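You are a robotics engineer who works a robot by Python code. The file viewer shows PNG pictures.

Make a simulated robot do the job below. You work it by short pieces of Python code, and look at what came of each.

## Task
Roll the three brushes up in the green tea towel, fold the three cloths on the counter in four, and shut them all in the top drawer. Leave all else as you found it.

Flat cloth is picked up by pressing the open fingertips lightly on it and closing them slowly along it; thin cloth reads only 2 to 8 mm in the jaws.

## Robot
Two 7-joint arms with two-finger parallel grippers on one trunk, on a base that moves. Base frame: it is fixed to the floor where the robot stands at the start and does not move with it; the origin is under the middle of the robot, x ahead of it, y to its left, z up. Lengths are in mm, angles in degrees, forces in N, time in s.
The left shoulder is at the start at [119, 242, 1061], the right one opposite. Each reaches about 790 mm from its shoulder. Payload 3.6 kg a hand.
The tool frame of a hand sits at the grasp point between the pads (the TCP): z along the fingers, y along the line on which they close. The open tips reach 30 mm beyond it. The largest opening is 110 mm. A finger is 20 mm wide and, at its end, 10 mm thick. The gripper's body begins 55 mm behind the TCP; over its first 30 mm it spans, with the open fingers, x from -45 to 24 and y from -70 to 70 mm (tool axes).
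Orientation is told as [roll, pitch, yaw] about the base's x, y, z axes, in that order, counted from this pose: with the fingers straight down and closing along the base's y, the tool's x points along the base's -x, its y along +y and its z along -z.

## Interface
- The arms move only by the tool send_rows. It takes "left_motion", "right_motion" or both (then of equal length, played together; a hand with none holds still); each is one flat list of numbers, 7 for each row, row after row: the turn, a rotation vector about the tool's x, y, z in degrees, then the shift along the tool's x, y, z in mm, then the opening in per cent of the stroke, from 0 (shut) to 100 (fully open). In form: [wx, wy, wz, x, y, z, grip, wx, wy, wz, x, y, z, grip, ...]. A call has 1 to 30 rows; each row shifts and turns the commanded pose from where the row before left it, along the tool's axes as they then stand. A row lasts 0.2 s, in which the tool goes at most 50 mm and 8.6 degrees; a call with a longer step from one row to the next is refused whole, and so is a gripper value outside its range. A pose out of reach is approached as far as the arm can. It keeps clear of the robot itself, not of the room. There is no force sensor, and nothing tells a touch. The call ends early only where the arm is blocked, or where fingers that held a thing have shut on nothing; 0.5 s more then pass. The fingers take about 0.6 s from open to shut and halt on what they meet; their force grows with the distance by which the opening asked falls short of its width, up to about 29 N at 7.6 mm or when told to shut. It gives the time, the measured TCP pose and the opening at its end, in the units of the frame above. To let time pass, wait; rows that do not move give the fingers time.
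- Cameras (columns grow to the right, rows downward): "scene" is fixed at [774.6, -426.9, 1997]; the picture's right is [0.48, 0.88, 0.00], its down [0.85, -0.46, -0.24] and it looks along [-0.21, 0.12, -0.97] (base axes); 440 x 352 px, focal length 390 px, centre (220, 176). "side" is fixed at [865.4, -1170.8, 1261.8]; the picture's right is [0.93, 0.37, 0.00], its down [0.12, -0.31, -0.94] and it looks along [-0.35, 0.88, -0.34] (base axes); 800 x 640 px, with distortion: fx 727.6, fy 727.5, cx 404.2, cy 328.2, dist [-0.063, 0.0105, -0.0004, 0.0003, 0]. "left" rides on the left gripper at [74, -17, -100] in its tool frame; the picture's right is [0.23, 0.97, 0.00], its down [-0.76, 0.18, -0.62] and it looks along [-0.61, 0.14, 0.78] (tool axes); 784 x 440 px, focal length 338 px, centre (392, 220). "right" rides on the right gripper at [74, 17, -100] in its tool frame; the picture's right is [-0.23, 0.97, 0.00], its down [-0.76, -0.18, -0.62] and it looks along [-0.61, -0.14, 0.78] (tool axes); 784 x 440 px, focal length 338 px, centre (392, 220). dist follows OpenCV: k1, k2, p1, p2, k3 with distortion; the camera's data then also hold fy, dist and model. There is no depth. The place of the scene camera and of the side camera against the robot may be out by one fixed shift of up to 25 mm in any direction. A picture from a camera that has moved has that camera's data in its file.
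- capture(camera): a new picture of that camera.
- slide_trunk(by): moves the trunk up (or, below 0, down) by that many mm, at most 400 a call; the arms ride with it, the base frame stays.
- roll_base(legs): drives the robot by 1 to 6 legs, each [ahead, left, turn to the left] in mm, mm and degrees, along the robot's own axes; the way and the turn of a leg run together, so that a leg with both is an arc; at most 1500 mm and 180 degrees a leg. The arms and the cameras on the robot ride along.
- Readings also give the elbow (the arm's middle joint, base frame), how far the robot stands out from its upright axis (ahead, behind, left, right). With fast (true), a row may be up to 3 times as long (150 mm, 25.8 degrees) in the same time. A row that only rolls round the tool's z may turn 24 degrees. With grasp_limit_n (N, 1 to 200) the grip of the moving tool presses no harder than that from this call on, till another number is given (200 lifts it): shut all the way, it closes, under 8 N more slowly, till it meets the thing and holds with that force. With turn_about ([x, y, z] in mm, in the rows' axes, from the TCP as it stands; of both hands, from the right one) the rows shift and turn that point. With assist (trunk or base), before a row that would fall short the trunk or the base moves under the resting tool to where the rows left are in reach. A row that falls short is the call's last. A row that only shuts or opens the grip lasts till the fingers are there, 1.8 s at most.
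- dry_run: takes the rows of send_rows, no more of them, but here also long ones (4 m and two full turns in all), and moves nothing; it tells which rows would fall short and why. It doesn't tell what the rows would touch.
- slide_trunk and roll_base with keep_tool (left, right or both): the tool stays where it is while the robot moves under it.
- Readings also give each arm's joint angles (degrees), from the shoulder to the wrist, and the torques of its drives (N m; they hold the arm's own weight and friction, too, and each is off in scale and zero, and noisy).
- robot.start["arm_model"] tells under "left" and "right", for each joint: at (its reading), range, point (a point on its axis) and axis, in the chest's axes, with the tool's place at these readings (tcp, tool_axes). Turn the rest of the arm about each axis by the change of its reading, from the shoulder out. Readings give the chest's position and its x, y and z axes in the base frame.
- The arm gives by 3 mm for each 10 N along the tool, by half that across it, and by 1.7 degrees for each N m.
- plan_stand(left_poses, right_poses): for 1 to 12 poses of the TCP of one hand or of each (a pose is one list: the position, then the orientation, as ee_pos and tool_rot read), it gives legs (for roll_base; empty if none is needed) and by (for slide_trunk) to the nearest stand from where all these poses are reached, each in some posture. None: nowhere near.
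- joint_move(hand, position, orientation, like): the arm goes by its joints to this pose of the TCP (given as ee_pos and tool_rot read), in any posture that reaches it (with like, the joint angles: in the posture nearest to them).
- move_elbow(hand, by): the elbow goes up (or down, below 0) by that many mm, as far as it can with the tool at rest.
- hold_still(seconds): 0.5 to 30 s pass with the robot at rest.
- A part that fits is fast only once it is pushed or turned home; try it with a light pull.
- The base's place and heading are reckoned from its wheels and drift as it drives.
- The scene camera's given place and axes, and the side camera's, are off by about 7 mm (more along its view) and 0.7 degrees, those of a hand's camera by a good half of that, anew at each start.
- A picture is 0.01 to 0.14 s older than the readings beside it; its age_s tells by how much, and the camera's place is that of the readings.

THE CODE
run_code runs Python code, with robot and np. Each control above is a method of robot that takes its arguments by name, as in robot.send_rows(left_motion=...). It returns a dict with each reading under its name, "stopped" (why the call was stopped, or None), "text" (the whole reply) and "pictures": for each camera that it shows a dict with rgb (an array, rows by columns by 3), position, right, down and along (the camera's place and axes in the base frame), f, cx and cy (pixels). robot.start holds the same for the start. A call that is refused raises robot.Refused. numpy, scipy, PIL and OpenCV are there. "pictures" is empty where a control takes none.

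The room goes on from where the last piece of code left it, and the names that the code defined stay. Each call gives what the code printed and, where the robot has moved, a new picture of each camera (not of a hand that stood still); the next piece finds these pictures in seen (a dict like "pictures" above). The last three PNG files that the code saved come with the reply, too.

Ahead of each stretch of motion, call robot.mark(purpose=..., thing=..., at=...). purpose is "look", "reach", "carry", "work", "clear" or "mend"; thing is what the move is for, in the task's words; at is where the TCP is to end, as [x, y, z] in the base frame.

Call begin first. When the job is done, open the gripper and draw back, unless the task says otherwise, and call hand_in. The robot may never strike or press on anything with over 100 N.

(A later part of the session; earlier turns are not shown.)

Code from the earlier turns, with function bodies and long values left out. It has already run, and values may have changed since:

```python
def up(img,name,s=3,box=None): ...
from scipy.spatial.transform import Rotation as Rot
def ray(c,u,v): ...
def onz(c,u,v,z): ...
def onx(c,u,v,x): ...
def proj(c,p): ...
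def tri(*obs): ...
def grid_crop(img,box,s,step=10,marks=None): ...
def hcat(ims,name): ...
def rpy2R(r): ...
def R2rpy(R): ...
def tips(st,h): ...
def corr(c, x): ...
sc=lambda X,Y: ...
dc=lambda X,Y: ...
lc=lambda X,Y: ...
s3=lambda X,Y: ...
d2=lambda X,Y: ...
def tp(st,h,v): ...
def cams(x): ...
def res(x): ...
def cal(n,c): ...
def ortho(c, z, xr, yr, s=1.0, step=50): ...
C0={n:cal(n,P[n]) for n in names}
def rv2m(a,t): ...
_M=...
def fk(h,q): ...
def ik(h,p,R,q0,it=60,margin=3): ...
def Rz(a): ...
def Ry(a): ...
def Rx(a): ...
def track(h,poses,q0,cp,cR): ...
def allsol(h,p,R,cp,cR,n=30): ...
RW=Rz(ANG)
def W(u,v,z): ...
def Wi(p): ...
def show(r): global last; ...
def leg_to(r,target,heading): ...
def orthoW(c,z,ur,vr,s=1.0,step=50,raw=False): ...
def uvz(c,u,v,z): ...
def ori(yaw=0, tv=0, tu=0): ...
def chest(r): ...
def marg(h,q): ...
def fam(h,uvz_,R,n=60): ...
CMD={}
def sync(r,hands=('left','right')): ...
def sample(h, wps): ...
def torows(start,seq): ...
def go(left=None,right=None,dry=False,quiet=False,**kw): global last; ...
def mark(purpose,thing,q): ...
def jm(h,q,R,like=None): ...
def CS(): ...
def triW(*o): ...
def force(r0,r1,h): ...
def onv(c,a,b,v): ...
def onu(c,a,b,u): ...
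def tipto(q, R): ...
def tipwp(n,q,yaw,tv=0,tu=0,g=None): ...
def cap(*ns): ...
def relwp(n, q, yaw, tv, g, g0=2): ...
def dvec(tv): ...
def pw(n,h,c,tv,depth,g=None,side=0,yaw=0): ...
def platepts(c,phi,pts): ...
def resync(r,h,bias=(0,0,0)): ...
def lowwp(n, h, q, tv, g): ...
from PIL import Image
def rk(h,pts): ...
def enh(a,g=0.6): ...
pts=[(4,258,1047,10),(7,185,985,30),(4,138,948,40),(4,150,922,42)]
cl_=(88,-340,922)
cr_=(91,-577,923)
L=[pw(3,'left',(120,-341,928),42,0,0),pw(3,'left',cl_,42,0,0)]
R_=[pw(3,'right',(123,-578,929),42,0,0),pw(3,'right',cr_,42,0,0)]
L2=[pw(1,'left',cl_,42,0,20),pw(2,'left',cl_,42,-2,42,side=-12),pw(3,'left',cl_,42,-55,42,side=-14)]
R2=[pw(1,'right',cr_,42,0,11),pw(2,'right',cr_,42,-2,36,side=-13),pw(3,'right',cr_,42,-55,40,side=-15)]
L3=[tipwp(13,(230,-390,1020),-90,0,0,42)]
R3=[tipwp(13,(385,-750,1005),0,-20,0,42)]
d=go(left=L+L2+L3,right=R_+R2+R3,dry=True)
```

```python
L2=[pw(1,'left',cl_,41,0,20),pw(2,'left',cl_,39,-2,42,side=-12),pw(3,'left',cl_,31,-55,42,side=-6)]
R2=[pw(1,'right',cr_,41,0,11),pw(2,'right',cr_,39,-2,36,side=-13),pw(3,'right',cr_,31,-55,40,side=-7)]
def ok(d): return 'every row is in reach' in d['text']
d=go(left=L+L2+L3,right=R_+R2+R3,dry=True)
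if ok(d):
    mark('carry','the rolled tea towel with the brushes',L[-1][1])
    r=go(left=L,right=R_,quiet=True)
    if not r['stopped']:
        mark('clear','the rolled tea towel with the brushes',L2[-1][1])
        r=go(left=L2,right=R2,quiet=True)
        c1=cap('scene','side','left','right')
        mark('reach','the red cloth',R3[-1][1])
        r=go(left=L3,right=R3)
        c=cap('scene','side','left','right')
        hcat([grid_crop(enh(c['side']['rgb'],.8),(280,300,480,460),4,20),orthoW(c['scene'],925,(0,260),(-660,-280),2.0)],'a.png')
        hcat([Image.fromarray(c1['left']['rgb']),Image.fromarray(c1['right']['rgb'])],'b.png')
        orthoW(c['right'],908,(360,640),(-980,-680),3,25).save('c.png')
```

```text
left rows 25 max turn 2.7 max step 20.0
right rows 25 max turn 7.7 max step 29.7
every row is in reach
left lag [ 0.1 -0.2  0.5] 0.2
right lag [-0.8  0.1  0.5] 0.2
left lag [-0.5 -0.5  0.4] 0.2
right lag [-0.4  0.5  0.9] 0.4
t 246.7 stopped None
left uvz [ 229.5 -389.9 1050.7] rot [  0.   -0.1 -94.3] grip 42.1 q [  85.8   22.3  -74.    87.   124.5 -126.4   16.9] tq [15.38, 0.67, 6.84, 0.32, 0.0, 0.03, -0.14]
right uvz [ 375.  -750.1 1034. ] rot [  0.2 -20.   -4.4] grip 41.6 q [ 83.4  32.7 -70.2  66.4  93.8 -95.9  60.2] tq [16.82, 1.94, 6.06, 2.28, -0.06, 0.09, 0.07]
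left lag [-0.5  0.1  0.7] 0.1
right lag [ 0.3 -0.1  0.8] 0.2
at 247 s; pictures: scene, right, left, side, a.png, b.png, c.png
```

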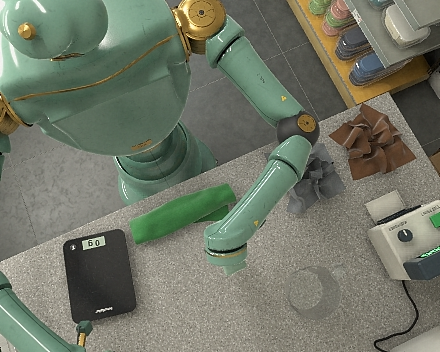

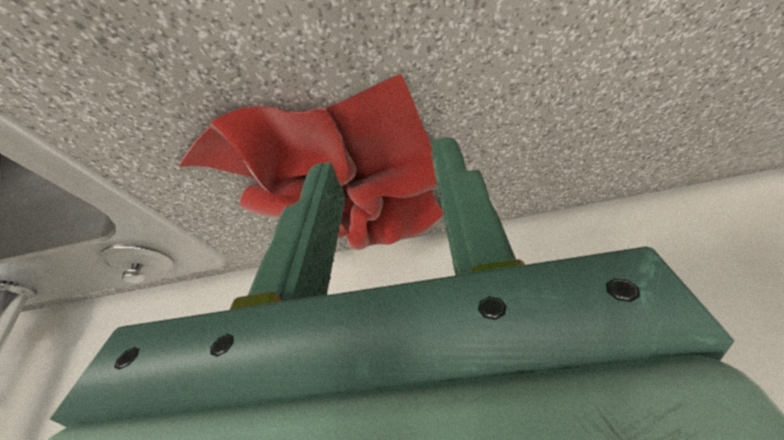

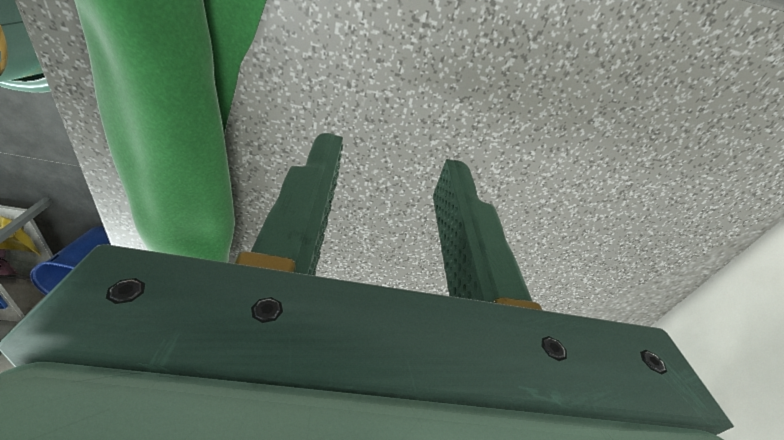

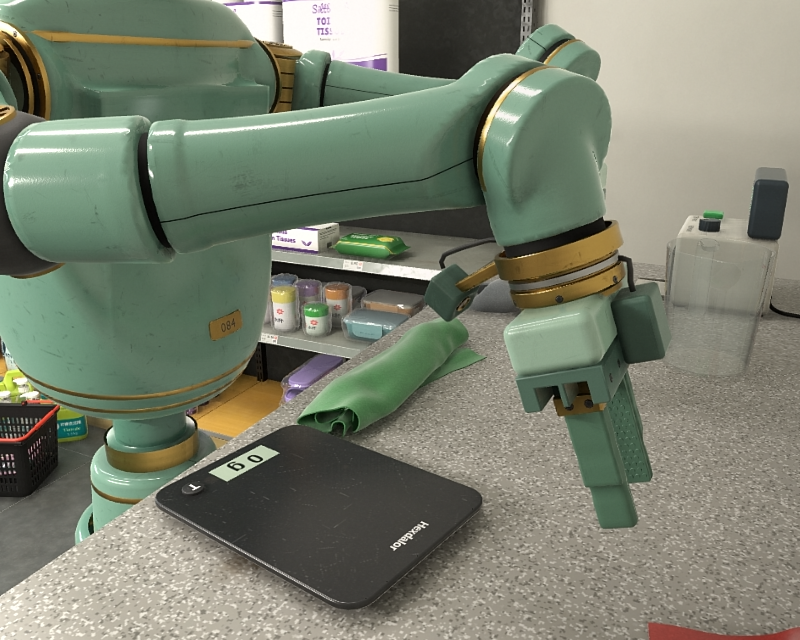

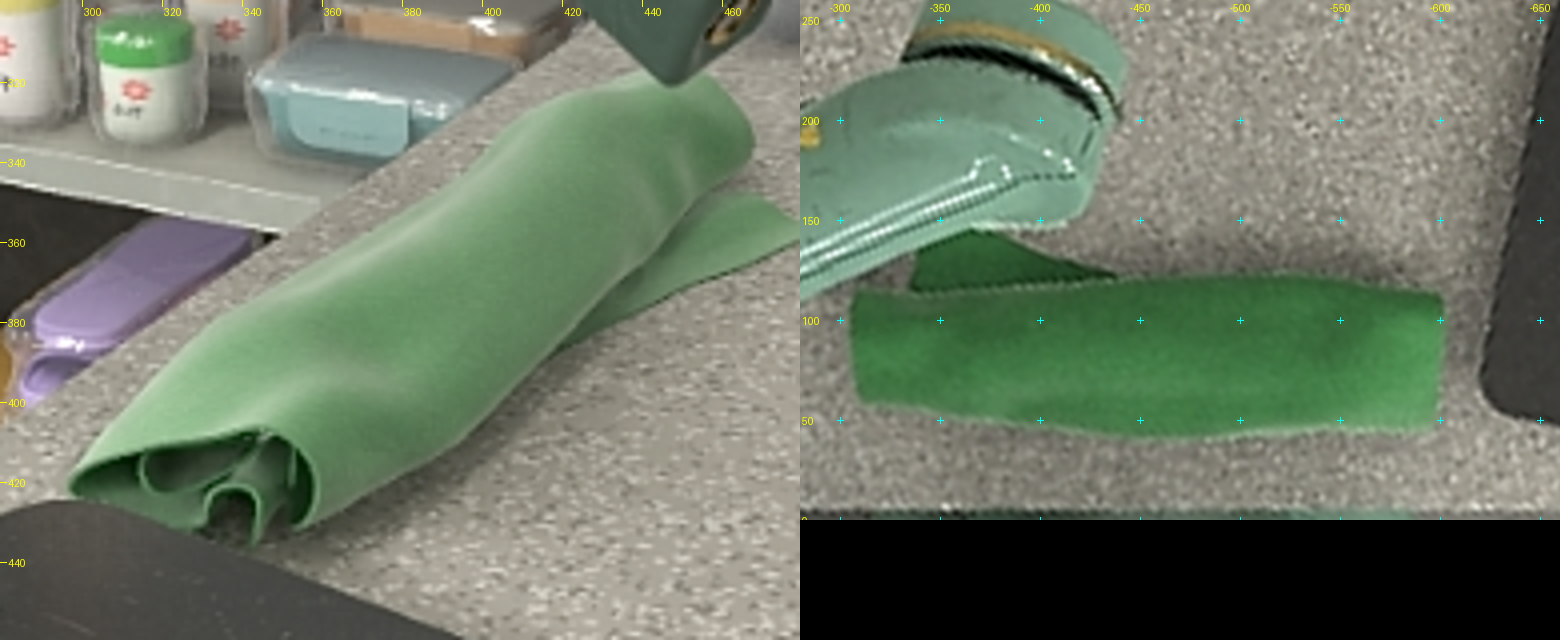

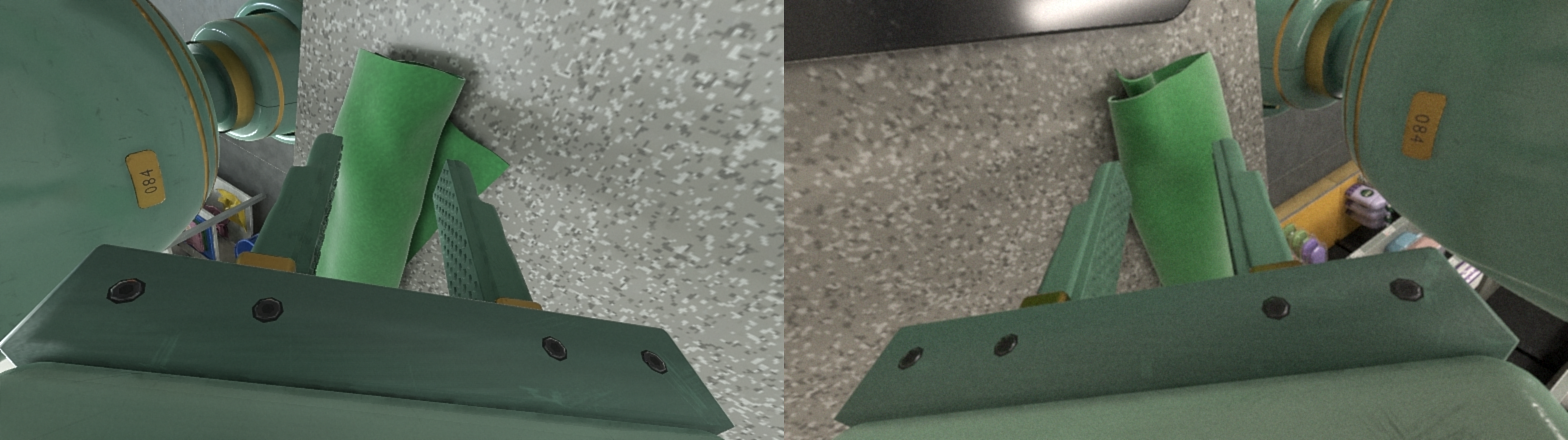

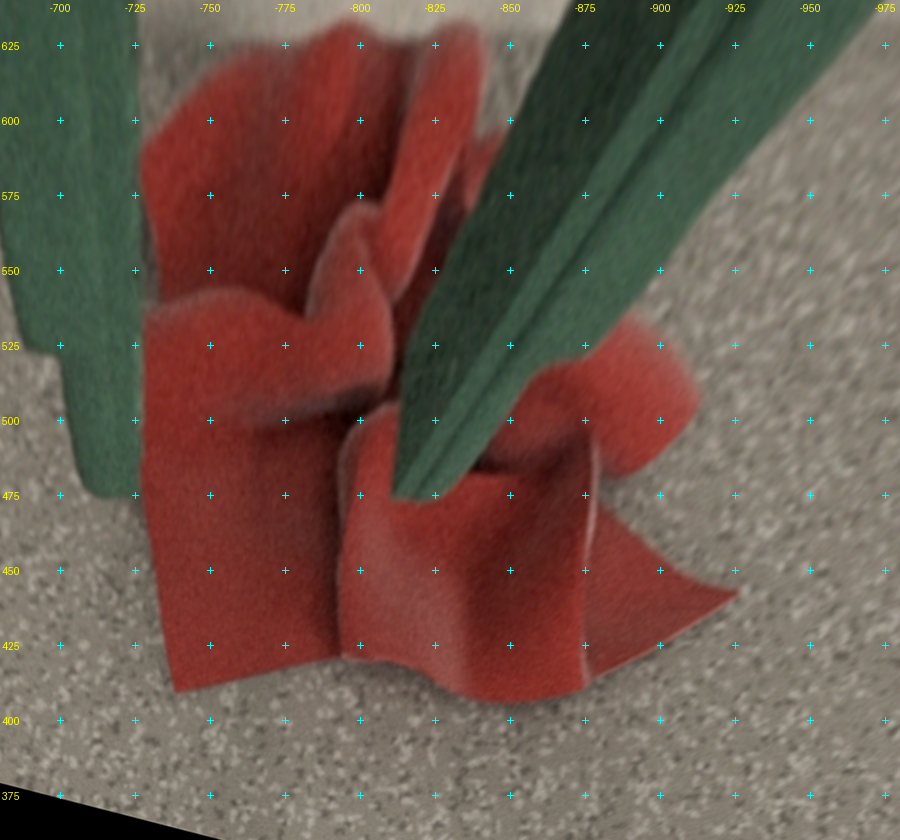

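```python
def oriL(yaw,lean=0):  # closing line stays level; lean<0: the fingers point along the tool's -x (away from the camera side)
    return Rz(yaw)@ori(0,lean)
def tw(n,q,R,g=None): return (n,tipto(q,R),R,g)
def lagz(r,h): return (RW.T@(np.array(r[h+'_ee_pos'])-CMD[h][0]))[2]
def dirv(a): a=np.radians(a);return np.array([np.cos(a),np.sin(a),0])
def settle(r,hands,want=3.5,lo=2.2,hi=6.5,tries=3):
    for _ in range(tries):
        w={}
        for h in hands:
            l=lagz(r,h)
            if l<lo or l>hi:
                dz=-(want-l) if l>1.2 else -4
                w[h]=[(1,Wi(CMD[h][0])+[0,0,dz],None,None)]
        if not w:break
        r=go(**w,quiet=True)
    return r
def shut(hands,n=8): return go(**{h:[(n,None,None,0),(2,None,None,0)] for h in hands})
A=np.array([410,-738,0.])
q=A+27*dirv(10)+25*dirv(-80)
R=oriL(10,-26)
R_=[tw(4,q+[-4,0,945],R,42),tw(4,q+[0,0,910],R,42)]
d=go(right=R_,dry=True)
if ok(d):
    mark('reach','the red cloth',R_[-1][1])
    r=go(right=R_);r=settle(r,['right'])
    c1=cap('right','side')
    print(q,Wi(CMD['right'][0]))
    r=shut(['right'])
    c=cap('right','side')
    hcat([Image.fromarray(c1['right']['rgb']),Image.fromarray(c['right']['rgb'])],'b.png')
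```

```text
right rows 8 max turn 2.9 max step 24.6
every row is in reach
t 248.6 stopped None
left uvz [ 227.8 -390.2 1050.9] rot [  0.   -0.2 -94.3] grip 42.1 q [  85.7   22.2  -74.    86.9  124.3 -126.3   16.9] tq [14.61, -0.29, 7.19, 0.41, -0.08, 0.06, -0.21]
right uvz [ 427.3 -759.8  944.9] rot [ -0.4 -26.3   5.7] grip 41.6 q [ 76.4  22.2 -66.2  40.   82.8 -70.5  25.3] tq [10.23, 0.42, 1.53, 1.2, 0.43, 0.09, 0.21]
right lag [-0.7  0.4  7.9] 0.5
right lag [0.2 0.7 3.6] 0.5
[ 440.9 -757.9    0. ] [ 428.  -760.2  941.4]
t 252.9 stopped None
left uvz [ 229.1 -390.5 1050.8] rot [  0.   -0.2 -94.3] grip 42.1 q [  85.8   22.2  -74.    86.9  124.4 -126.3   16.9] tq [15.39, 0.03, 6.82, 0.51, -0.01, -0.04, -0.12]
right uvz [ 428.1 -759.9  945.1] rot [  0.1 -26.5   5.6] grip 2.2 q [ 76.3  22.6 -65.8  40.7  82.9 -70.5  25.4] tq [13.84, 0.61, 2.66, 2.58, 0.37, 0.02, 0.06]
right lag [0.1 0.3 3.7] 0.5
at 253 s; pictures: scene, right, side, b.png
```

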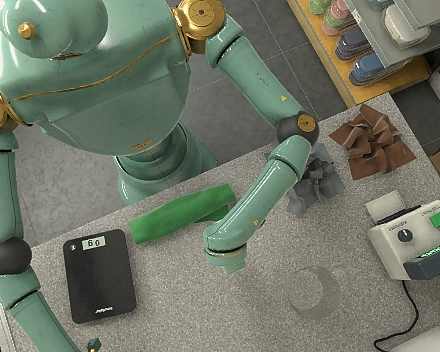

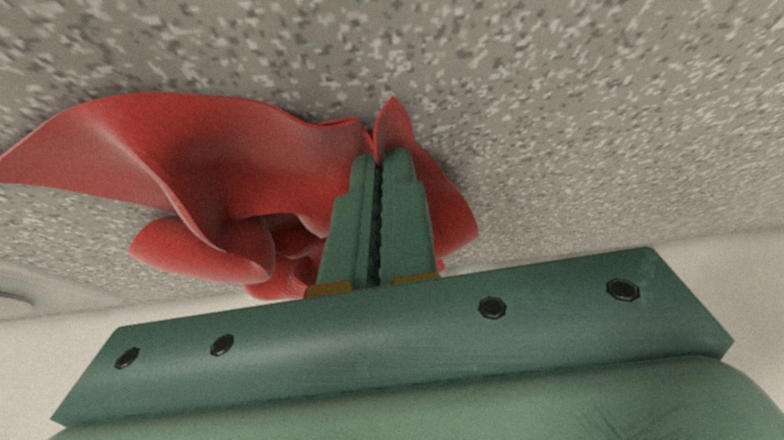

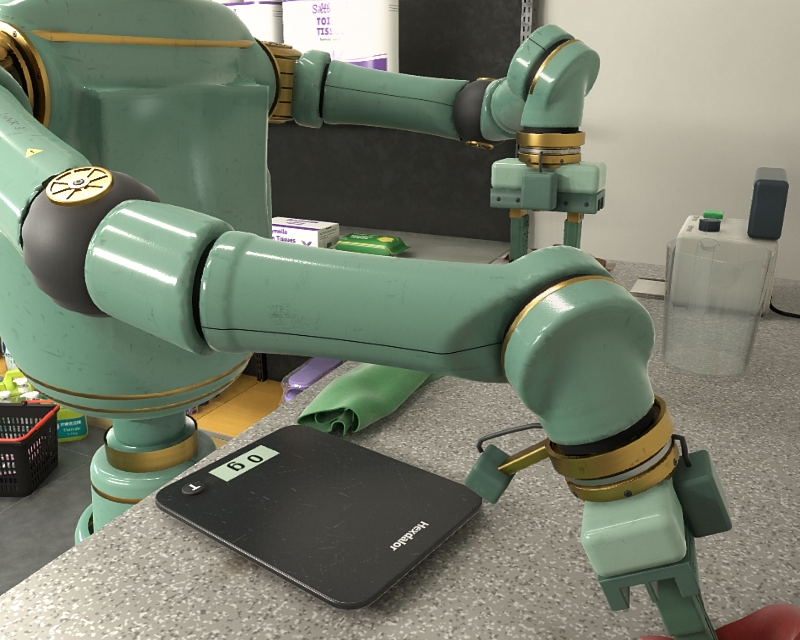

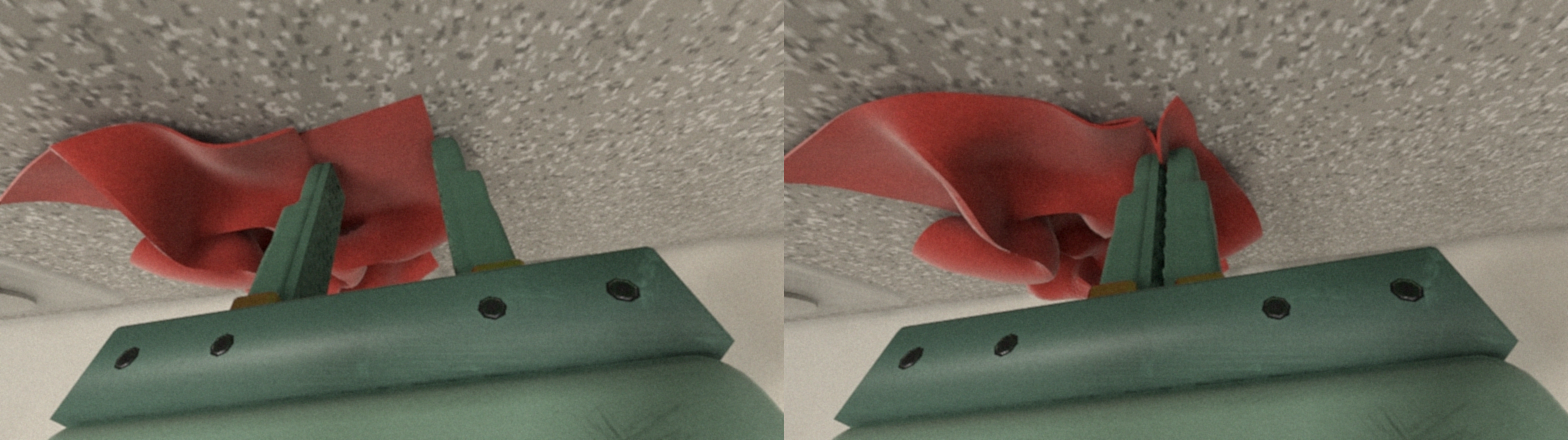

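```python
R_=[tw(2,(436,-752,935),oriL(10,-26),0),tw(6,(405,-610,945),oriL(20,-24),0),tw(5,(310,-515,945),oriL(40,-12),0),tw(6,(175,-500,945),oriL(60,0),0)]
L=[tipwp(19,(265,-335,1040),-90,0,0,42)]
d=go(left=L,right=R_,dry=True)
if ok(d):
    mark('carry','the red cloth',R_[-1][1])
    r=go(left=L,right=R_)
    c=cap('scene','side','left','right')
    hcat([orthoW(c['scene'],912,(100,480),(-760,-300),1.8),orthoW(c['left'],912,(100,480),(-760,-300),1.8)],'a.png')
```

```text
left rows 19 max turn 0.0 max step 4.8
right rows 19 max turn 4.7 max step 28.3
every row is in reach
t 257.9 stopped None
left uvz [ 264.7 -335.  1070.4] rot [ -0.1  -0.2 -94.3] grip 42.1 q [  87.8   26.2  -71.6   80.2  126.6 -129.2    8. ] tq [15.56, 0.16, 6.6, 0.59, 0.02, -0.04, -0.16]
right uvz [ 174.6 -499.9  975.3] rot [ 0.1 -0.2 56. ] grip 2.2 q [  80.5   13.5  -82.5   90.8  112.9 -114.7   53.6] tq [15.06, -0.6, 6.86, 2.91, 0.39, 0.31, 0.06]
left lag [-0.3  0.   0.4] 0.2
right lag [-0.4  0.1  0.3] 0.4
at 258 s; pictures: scene, right, left, side, a.png
```

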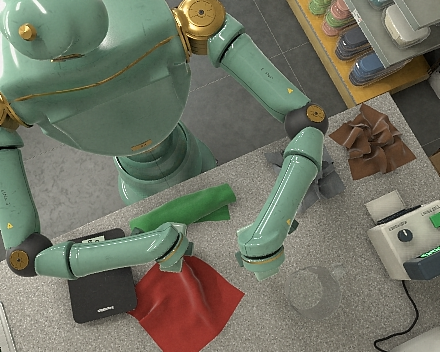

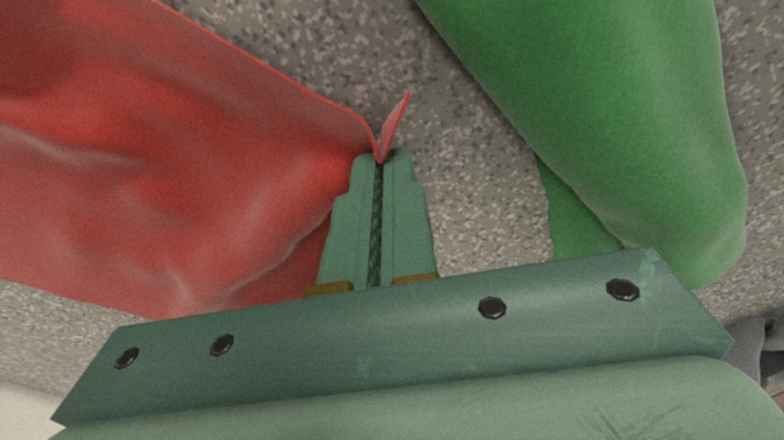

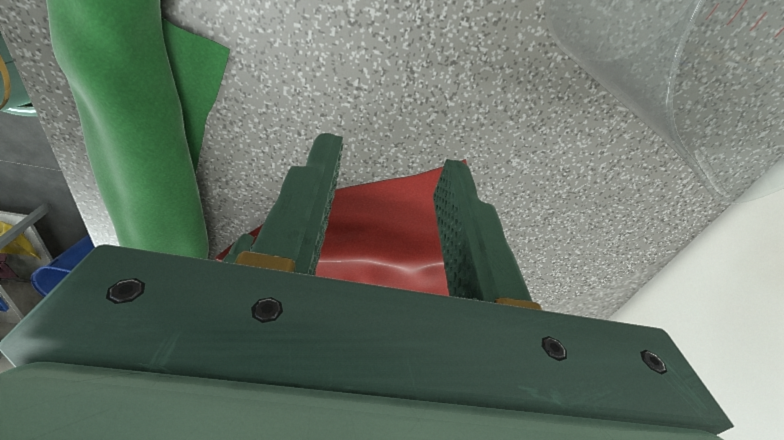

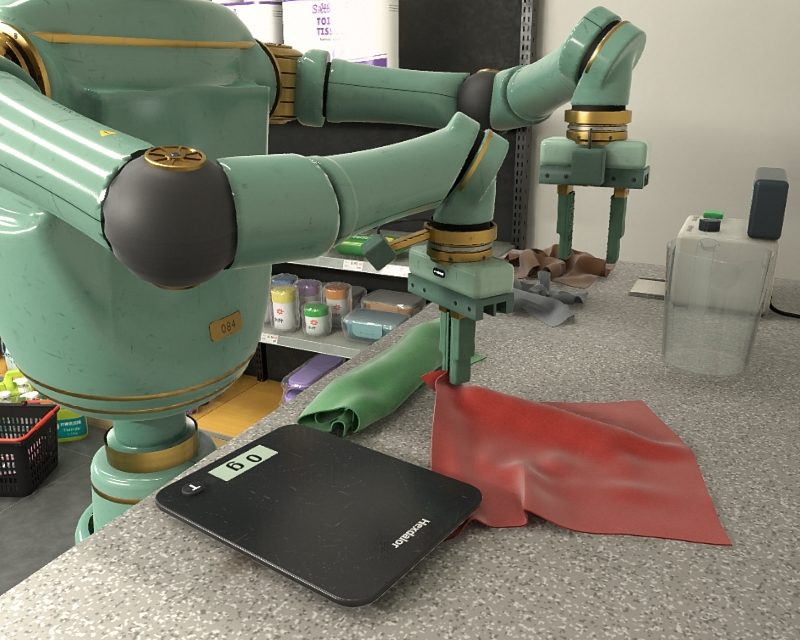

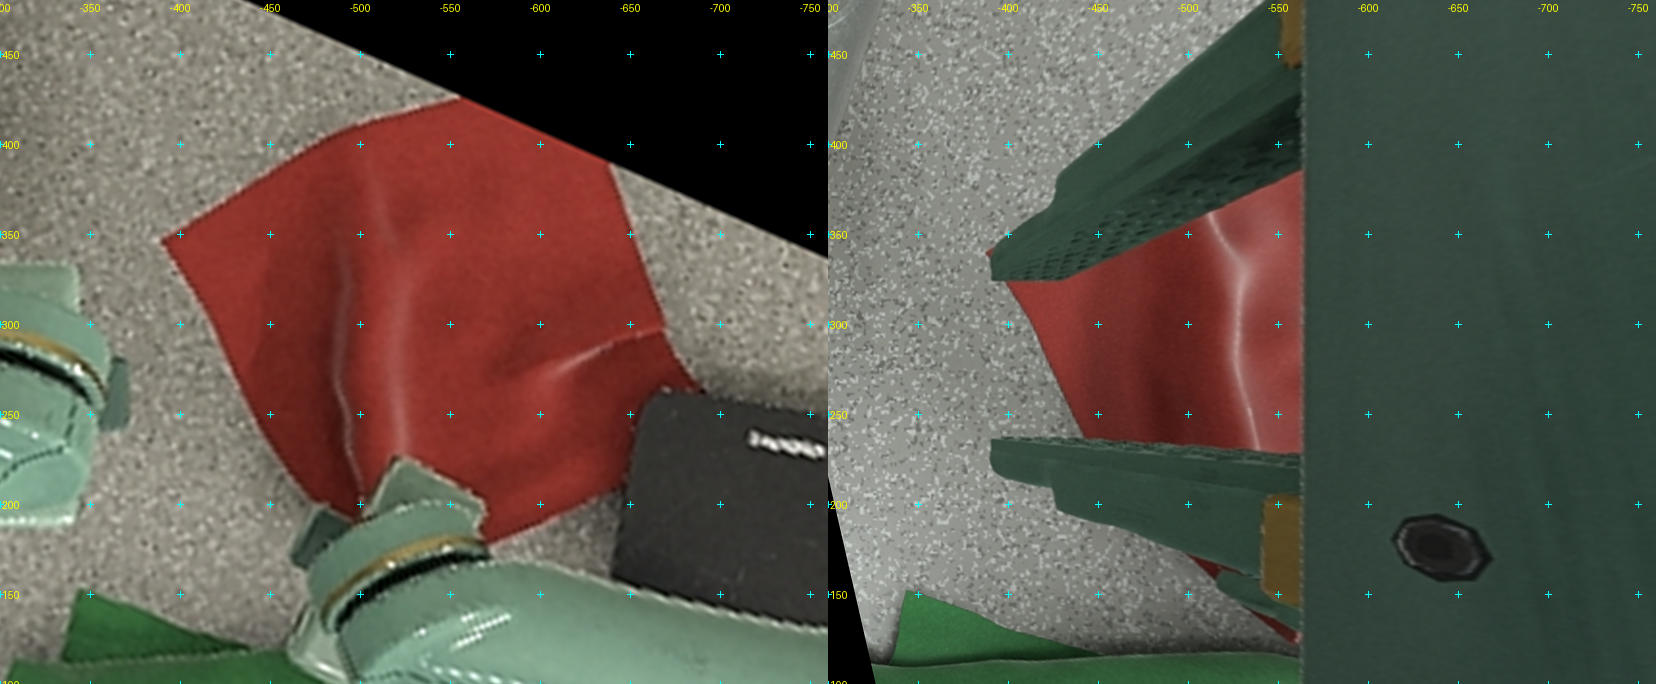

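```python
D1=uvz(c['left'],467,159,907);D2=uvz(c['side'],646,401,907);Cc=uvz(c['side'],731,544,907);print(D1,D2,Cc,np.linalg.norm(Cc-D2))
print(uvz(c['left'],400,178,907),uvz(c['left'],340,189,907),uvz(c['side'],690,448,907))
D=np.array([343,-392,0.]);q=D+22*dirv(209)+25*dirv(-59)
R=oriL(-150,0)
L=[tw(8,q+[0,0,950],R,42),tw(3,q+[0,0,904],R,42)]
d=go(left=L,dry=True)
if ok(d):
    mark('reach','the red cloth',L[-1][1])
    r=go(left=L);r=settle(r,['left'])
    c1=cap('left','side')
    print(q,Wi(CMD['left'][0]))
    r=shut(['left'])
    c=cap('left','side')
    hcat([Image.fromarray(c1['left']['rgb']),Image.fromarray(c['left']['rgb'])],'b.png')
```

```text
[ 343.4 -389.5  907. ] [ 352.4 -392.1  907. ] [ 449.5 -626.4  907. ] 253.6425406963963
[ 291.8 -421.   907. ] [ 241.  -444.8  907. ] [ 406.1 -482.3  907. ]
left rows 11 max turn 7.5 max step 23.2
every row is in reach
t 260.5 stopped None
left uvz [ 335.9 -424.2  935.6] rot [  -0.1   -0.1 -154.4] grip 42.1 q [  78.7   -6.8  -60.2   25.8   87.7 -105.8  -87.8] tq [16.29, -1.22, 1.99, 2.46, -0.08, 0.11, -0.18]
right uvz [ 174.  -499.8  976.2] rot [ 0.1 -0.2 56. ] grip 2.2 q [  80.5   13.5  -82.5   90.9  112.8 -114.7   53.6] tq [14.14, -1.11, 6.97, 2.73, 0.21, 0.35, -0.02]
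left lag [-0.7 -0.1  1.6] 0.2
left lag [-0.9 -0.1  3.4] 0.2
[ 336.6 -424.1    0. ] [ 336.6 -424.1  932.1]
t 264.6 stopped None
left uvz [ 336.3 -424.1  935.4] rot [   0.     0.  -154.5] grip 0.0 q [  78.8   -7.   -60.1   25.4   87.4 -105.5  -88.3] tq [12.98, -1.07, 2.18, 1.54, -0.03, 0.13, -0.11]
right uvz [ 173.8 -499.7  976.2] rot [ 0.1 -0.2 56. ] grip 2.2 q [  80.5   13.5  -82.5   90.9  112.8 -114.7   53.6] tq [14.82, -1.02, 6.86, 2.49, 0.32, 0.34, -0.01]
left lag [-0.3  0.   3.3] 0.2
at 265 s; pictures: scene, left, side, b.png
```

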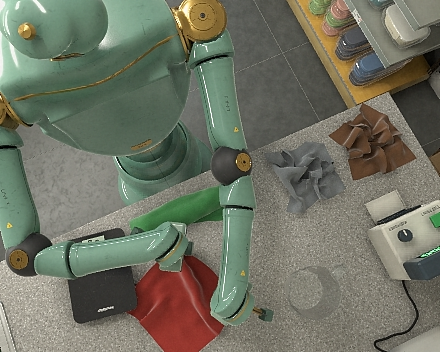

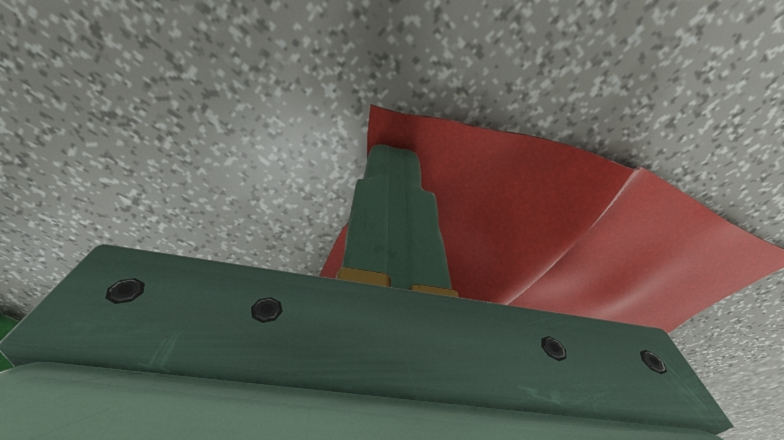

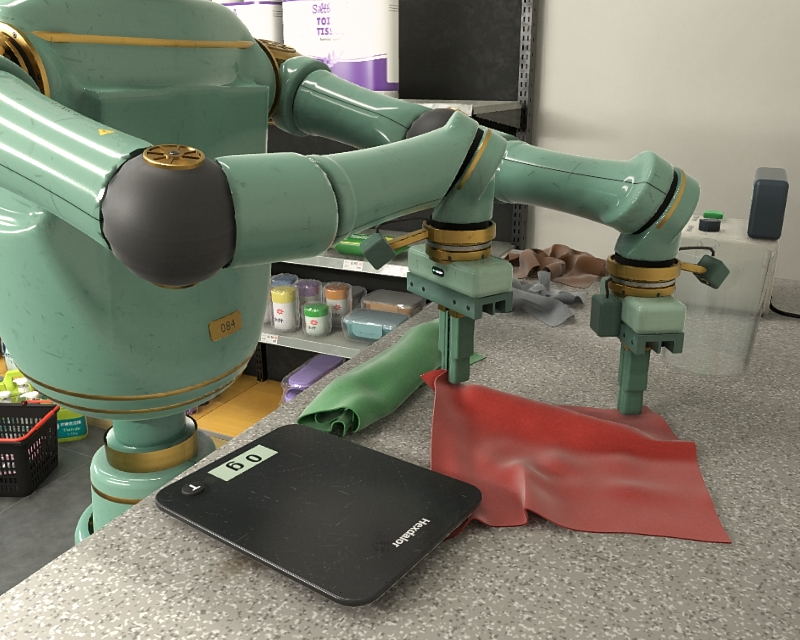

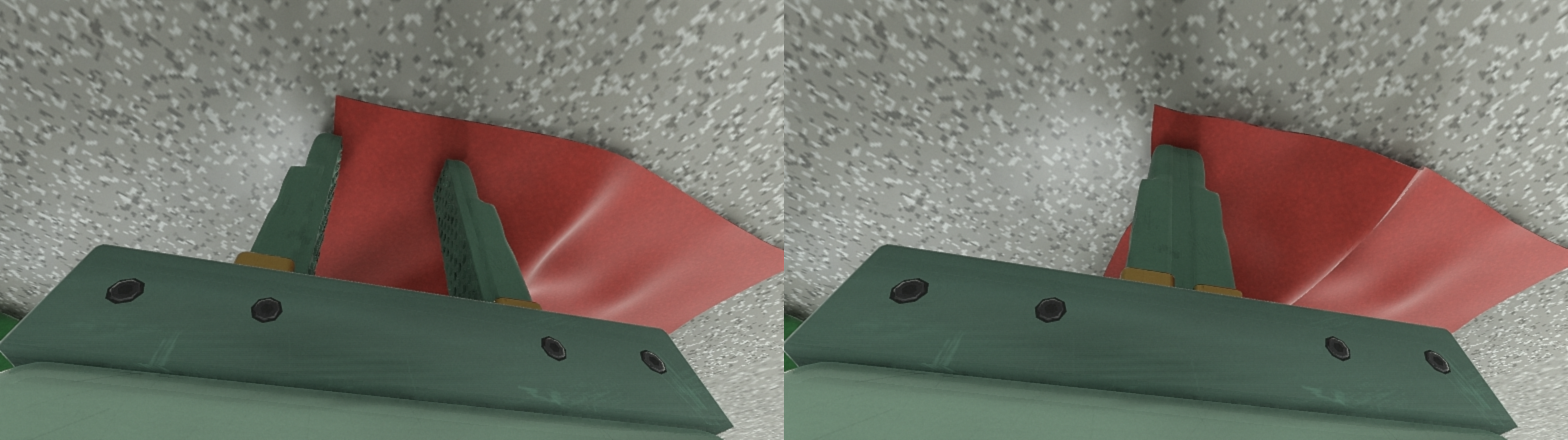

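```python
print(uvz(c1['left'],336,96,906),uvz(c['left'],371,105,906),uvz(c['left'],500,131,906),uvz(c['left'],368,150,906))
def biasR(R,ang,b):  # lower the finger on the side dirv(ang) (counter frame) by b degrees
    a=RW@np.cross([0,0,1.],dirv(ang));return Rot.from_rotvec(a*np.radians(b)).as_matrix()@R
D=uvz(c['left'],371,105,906)*[1,1,0]
q=D+22*dirv(209)+28*dirv(-59);print(q)
R=biasR(oriL(-150,0),-59,0.8)
L=[(1,Wi(CMD['left'][0])+[0,0,8],None,4),tw(3,q+[0,0,912],R,48),tw(2,q+[0,0,900.5],R,48)]
d=go(left=L,dry=True)
if ok(d):
    mark('mend','the red cloth',L[-1][1])
    r=go(left=L)
    c1=cap('left')
    r=go(left=[(3,None,None,34)])
    c=cap('left','side')
    hcat([Image.fromarray(c1['left']['rgb']),Image.fromarray(c['left']['rgb'])],'b.png')
```

```text
[ 343.3 -390.1  906. ] [ 350.1 -401.6  906. ] [ 376.5 -445.4  906. ] [ 335.3 -412.7  906. ]
[ 345.3 -436.3    0. ]
left rows 6 max turn 0.3 max step 8.0
left hand would fall short: row 3, 4 (row 3: the arm is stretched; short by 3.0 mm and 0.0 degrees; the last pose is in reach with the trunk moved by -150.0 mm; with assist the robot looks for a place from which the rows are in reach)
at 265 s; pictures: scene, side
```

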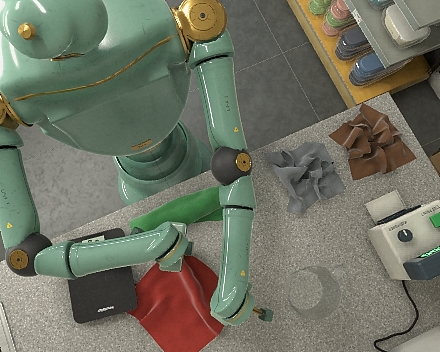

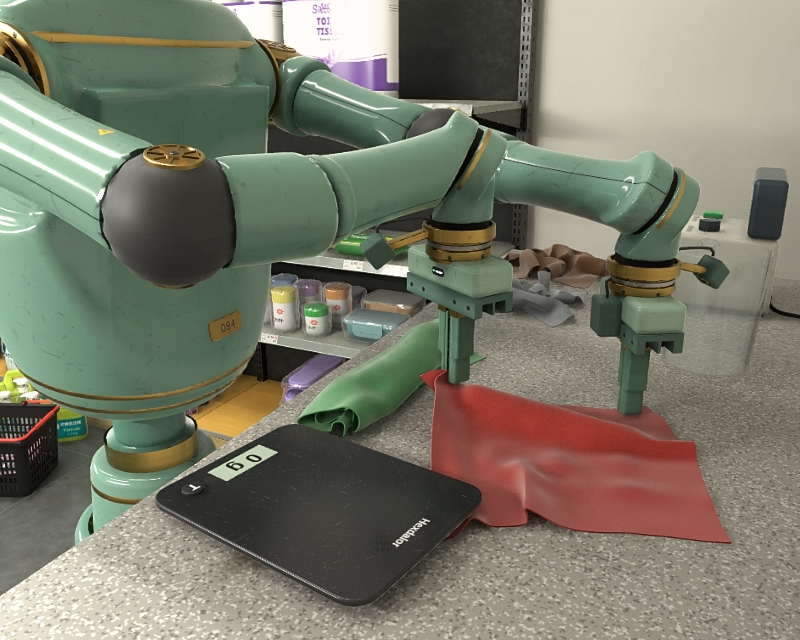

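```python
q=np.array([333.,-422,0])
mark('mend','the red cloth',q+[0,0,932])
r=go(left=[tw(5,q+[0,0,902.5],oriL(-150,0),46),tw(1,q+[0,0,901],biasR(oriL(-150,0),-59,0.8),46)])
c1=cap('left')
print(uvz(c1['left'],336,96,906))
```

```text
t 267.0 stopped None
left uvz [ 332.7 -423.2  935.5] rot [  -0.6    0.1 -154.4] grip 45.9 q [  77.9   -5.8  -60.1   28.6   87.8 -107.4  -85.9] tq [12.57, -0.99, 1.29, 0.91, 0.07, 0.04, -0.11]
right uvz [ 173.6 -500.2  976.4] rot [ 0.1 -0.3 56. ] grip 2.2 q [  80.5   13.5  -82.5   90.9  112.9 -114.7   53.6] tq [14.45, -0.87, 7.23, 2.64, 0.13, 0.38, -0.07]
left lag [-0.5 -0.9  4.5] 0.3
[ 340.3 -388.8  906. ]
at 267 s; pictures: scene, left, side
```

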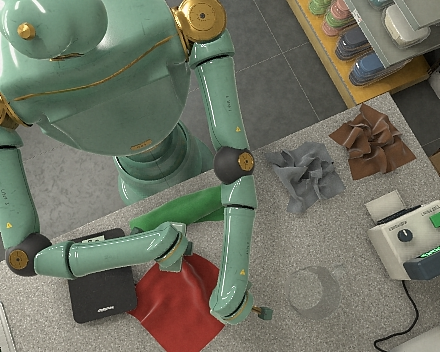

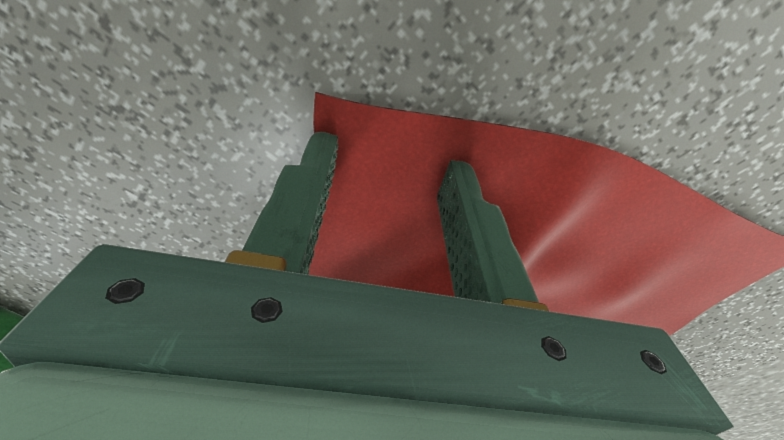

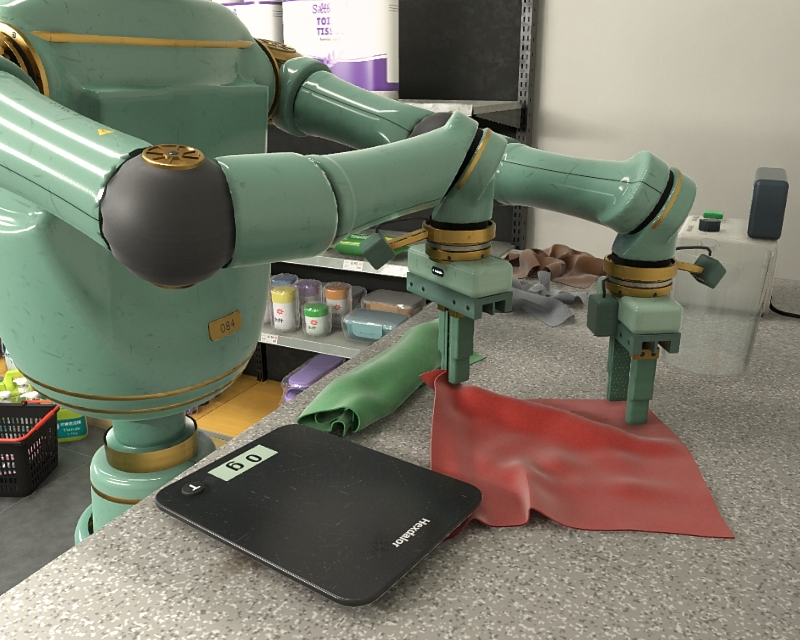

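```python
r=go(left=[(4,None,None,32)])
c=cap('left','side')
hcat([grid_crop(enh(c1['left']['rgb']),(290,70,520,230),3.5,20),grid_crop(enh(c['left']['rgb']),(290,70,520,230),3.5,20)],'b.png')
```

```text
t 268.2 stopped None
left uvz [ 332.2 -423.1  935.5] rot [  -0.8    0.3 -154.4] grip 31.9 q [  77.7   -5.6  -60.2   29.3   87.8 -107.8  -85.2] tq [12.64, -0.83, 2.03, 2.03, 0.14, 0.05, -0.15]
right uvz [ 173.8 -499.7  976.2] rot [ 0.1 -0.2 56. ] grip 2.2 q [  80.5   13.5  -82.5   90.9  112.9 -114.7   53.6] tq [14.63, -1.04, 6.99, 2.49, 0.31, 0.29, 0.01]
left lag [-1.  -0.7  4.5] 0.3
at 268 s; pictures: scene, left, side, b.png
```

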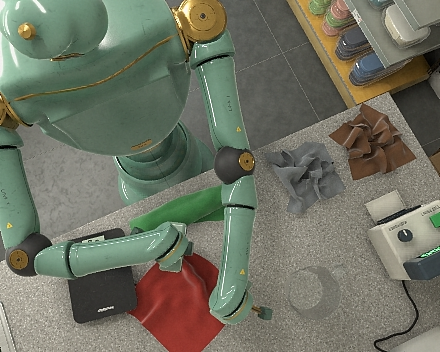

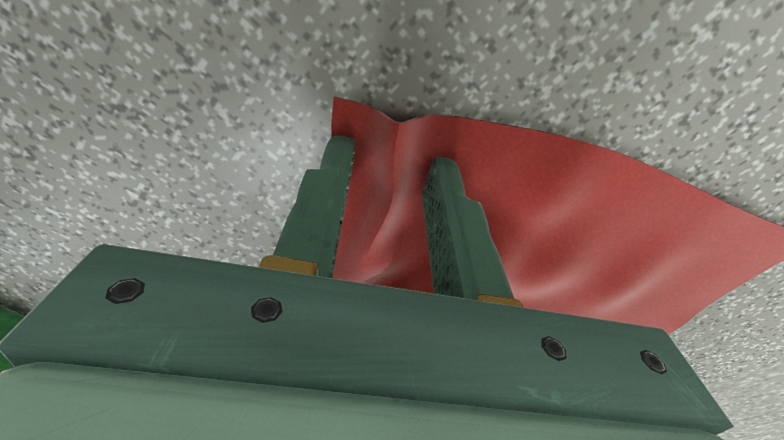

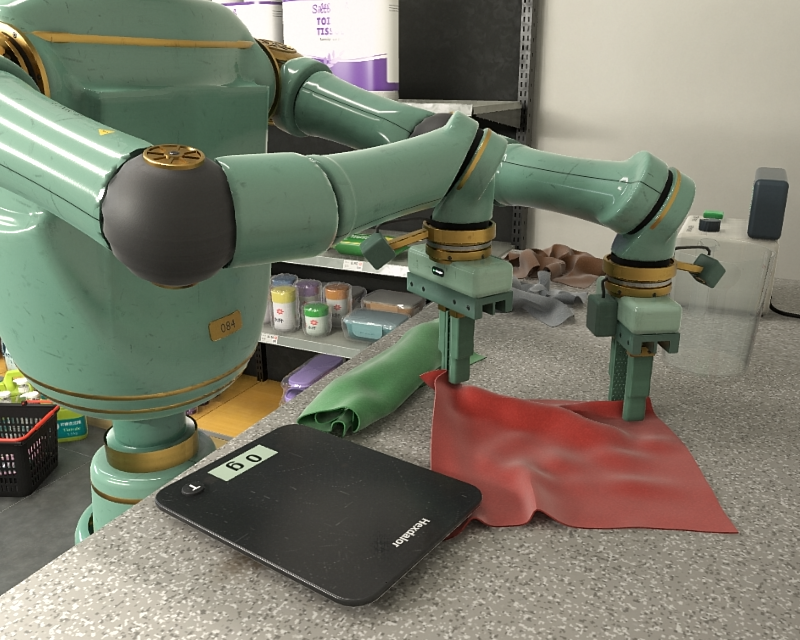

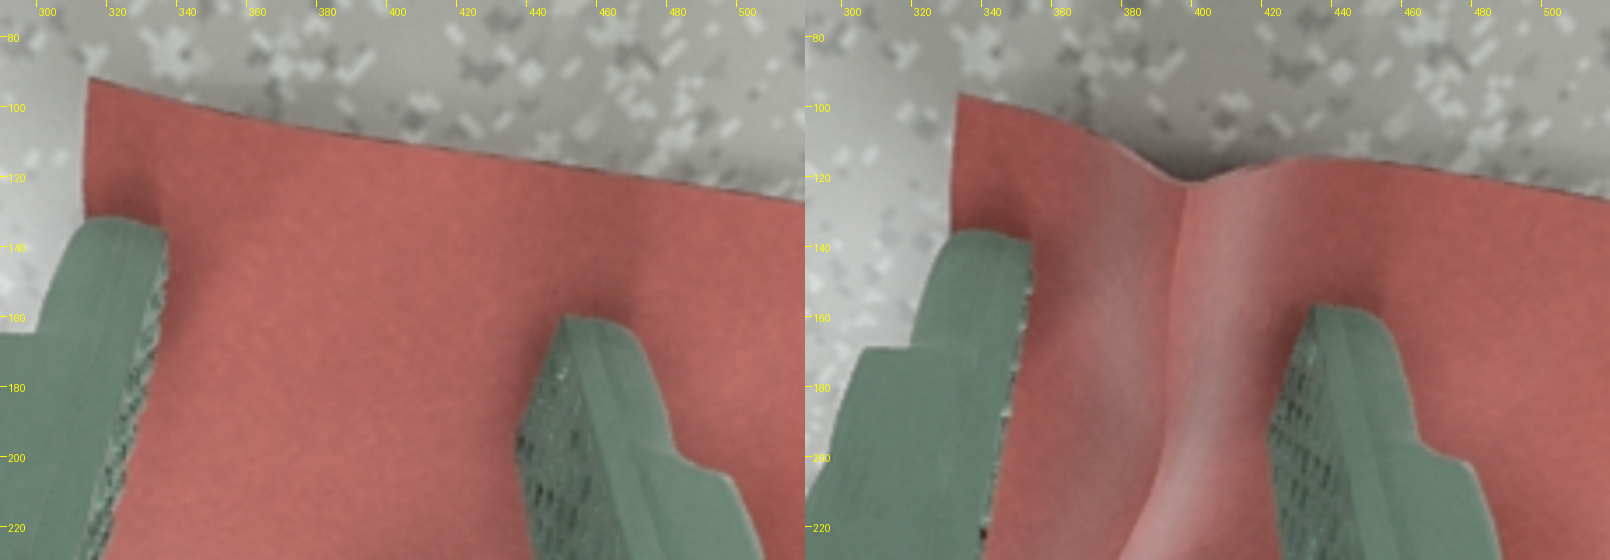

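```python
r=go(left=[(6,None,None,0),(2,None,None,0)])
if r['left_grip_width']>1.2:
    def pair(n,cen,ang,dist,yl,yr):  # ang: direction from the right grip to the left one
        cen=np.array(cen,float);e=dirv(ang)*dist/2
        return tw(n,cen+e,oriL(yl),0),tw(n,cen-e+[4,0,3],oriL(yr),0)
    P=[pair(4,(245,-463,975),33,184,-142,64),pair(5,(205,-475,1070),62,192,-116,77),pair(5,(165,-483,1140),90,198,-90,90)]
    L,R_=[p[0] for p in P],[p[1] for p in P]
    d=go(left=L,right=R_,dry=True)
    if ok(d):
        mark('work','fold the red cloth',L[-1][1])
        r=go(left=L,right=R_)
        c=cap('scene','side','left','right')
        grid_crop(enh(c['side']['rgb'],.8),(330,130,560,480),3,20).save('a.png')
```

```text
t 275.8 stopped None
left uvz [ 332.2 -422.9  935.5] rot [  -0.6    0.2 -154.4] grip 5.4 q [  77.8   -5.7  -60.1   29.    87.7 -107.6  -85.4] tq [12.36, -0.95, 1.95, 1.67, -0.05, 0.3, -0.14]
right uvz [ 173.5 -499.7  976.4] rot [ 0.1 -0.2 56. ] grip 2.2 q [  80.5   13.5  -82.5   90.9  112.9 -114.7   53.6] tq [14.78, -1.1, 7.02, 2.72, 0.31, 0.33, 0.01]
left lag [-1.  -0.5  4.5] 0.3
left rows 14 max turn 5.2 max step 27.0
right rows 14 max turn 2.6 max step 23.4
every row is in reach
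t 279.3 stopped None
left uvz [ 163.9 -383.8 1170. ] rot [  0.1  -0.2 -94.3] grip 2.4 q [ 106.9   28.3  -80.   100.4  148.4 -128.8   30.5] tq [13.52, 0.99, 6.9, -2.09, -0.17, -0.41, -0.18]
right uvz [ 167.7 -581.1 1173.2] rot [-0.1 -0.5 85.9] grip 2.2 q [ 104.5   26.4  -76.4   98.6  149.4 -133.3   33.5] tq [14.82, 1.77, 7.03, -1.17, -0.29, -0.46, -0.02]
left lag [-1.1  0.2  0. ] 0.2
right lag [-1.3  0.9  0.2] 0.5
at 281 s; pictures: scene, right, left, side, a.png
```

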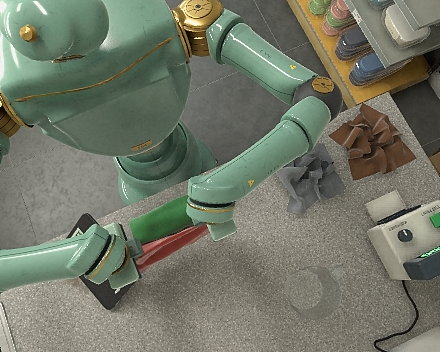

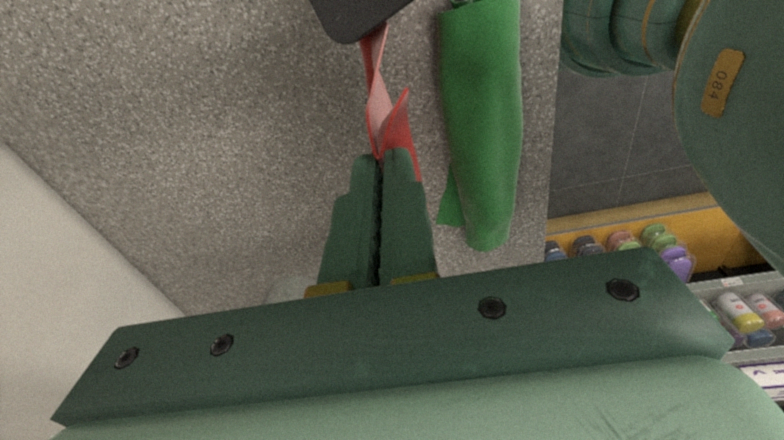

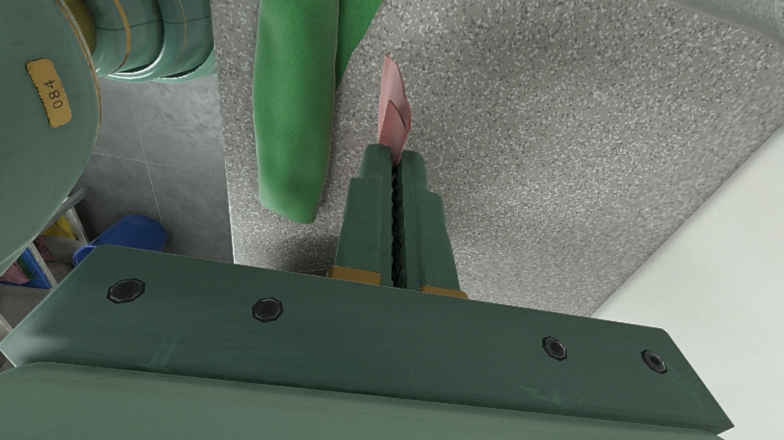

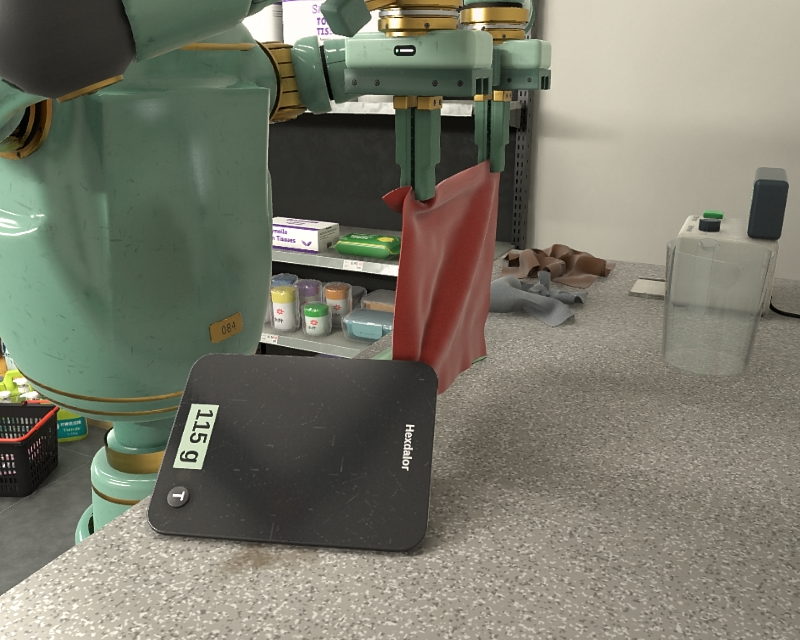

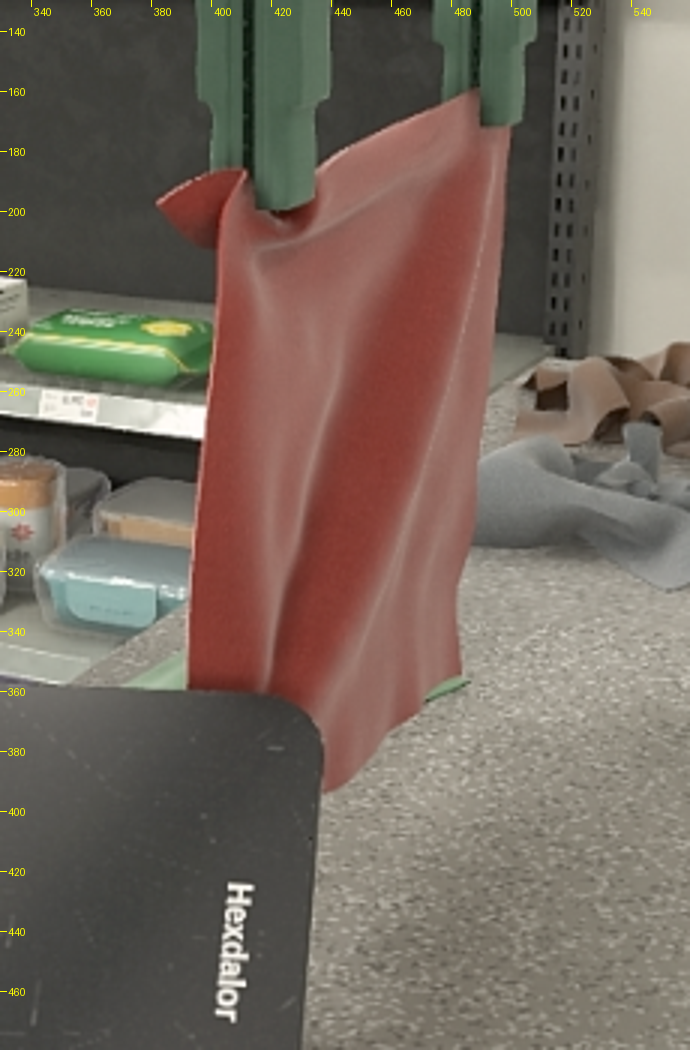

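```python
hcat([grid_crop(enh(c['side']['rgb'],.7),(130,330,470,580),3,20),grid_crop(enh(c['scene']['rgb'],.7),(50,190,220,330),5,20)],'a.png')
hcat([grid_crop(enh(c['right']['rgb'],.7),(290,0,540,180),5,20)],'b.png')
```

```text
at 281 s; pictures: a.png, b.png
```

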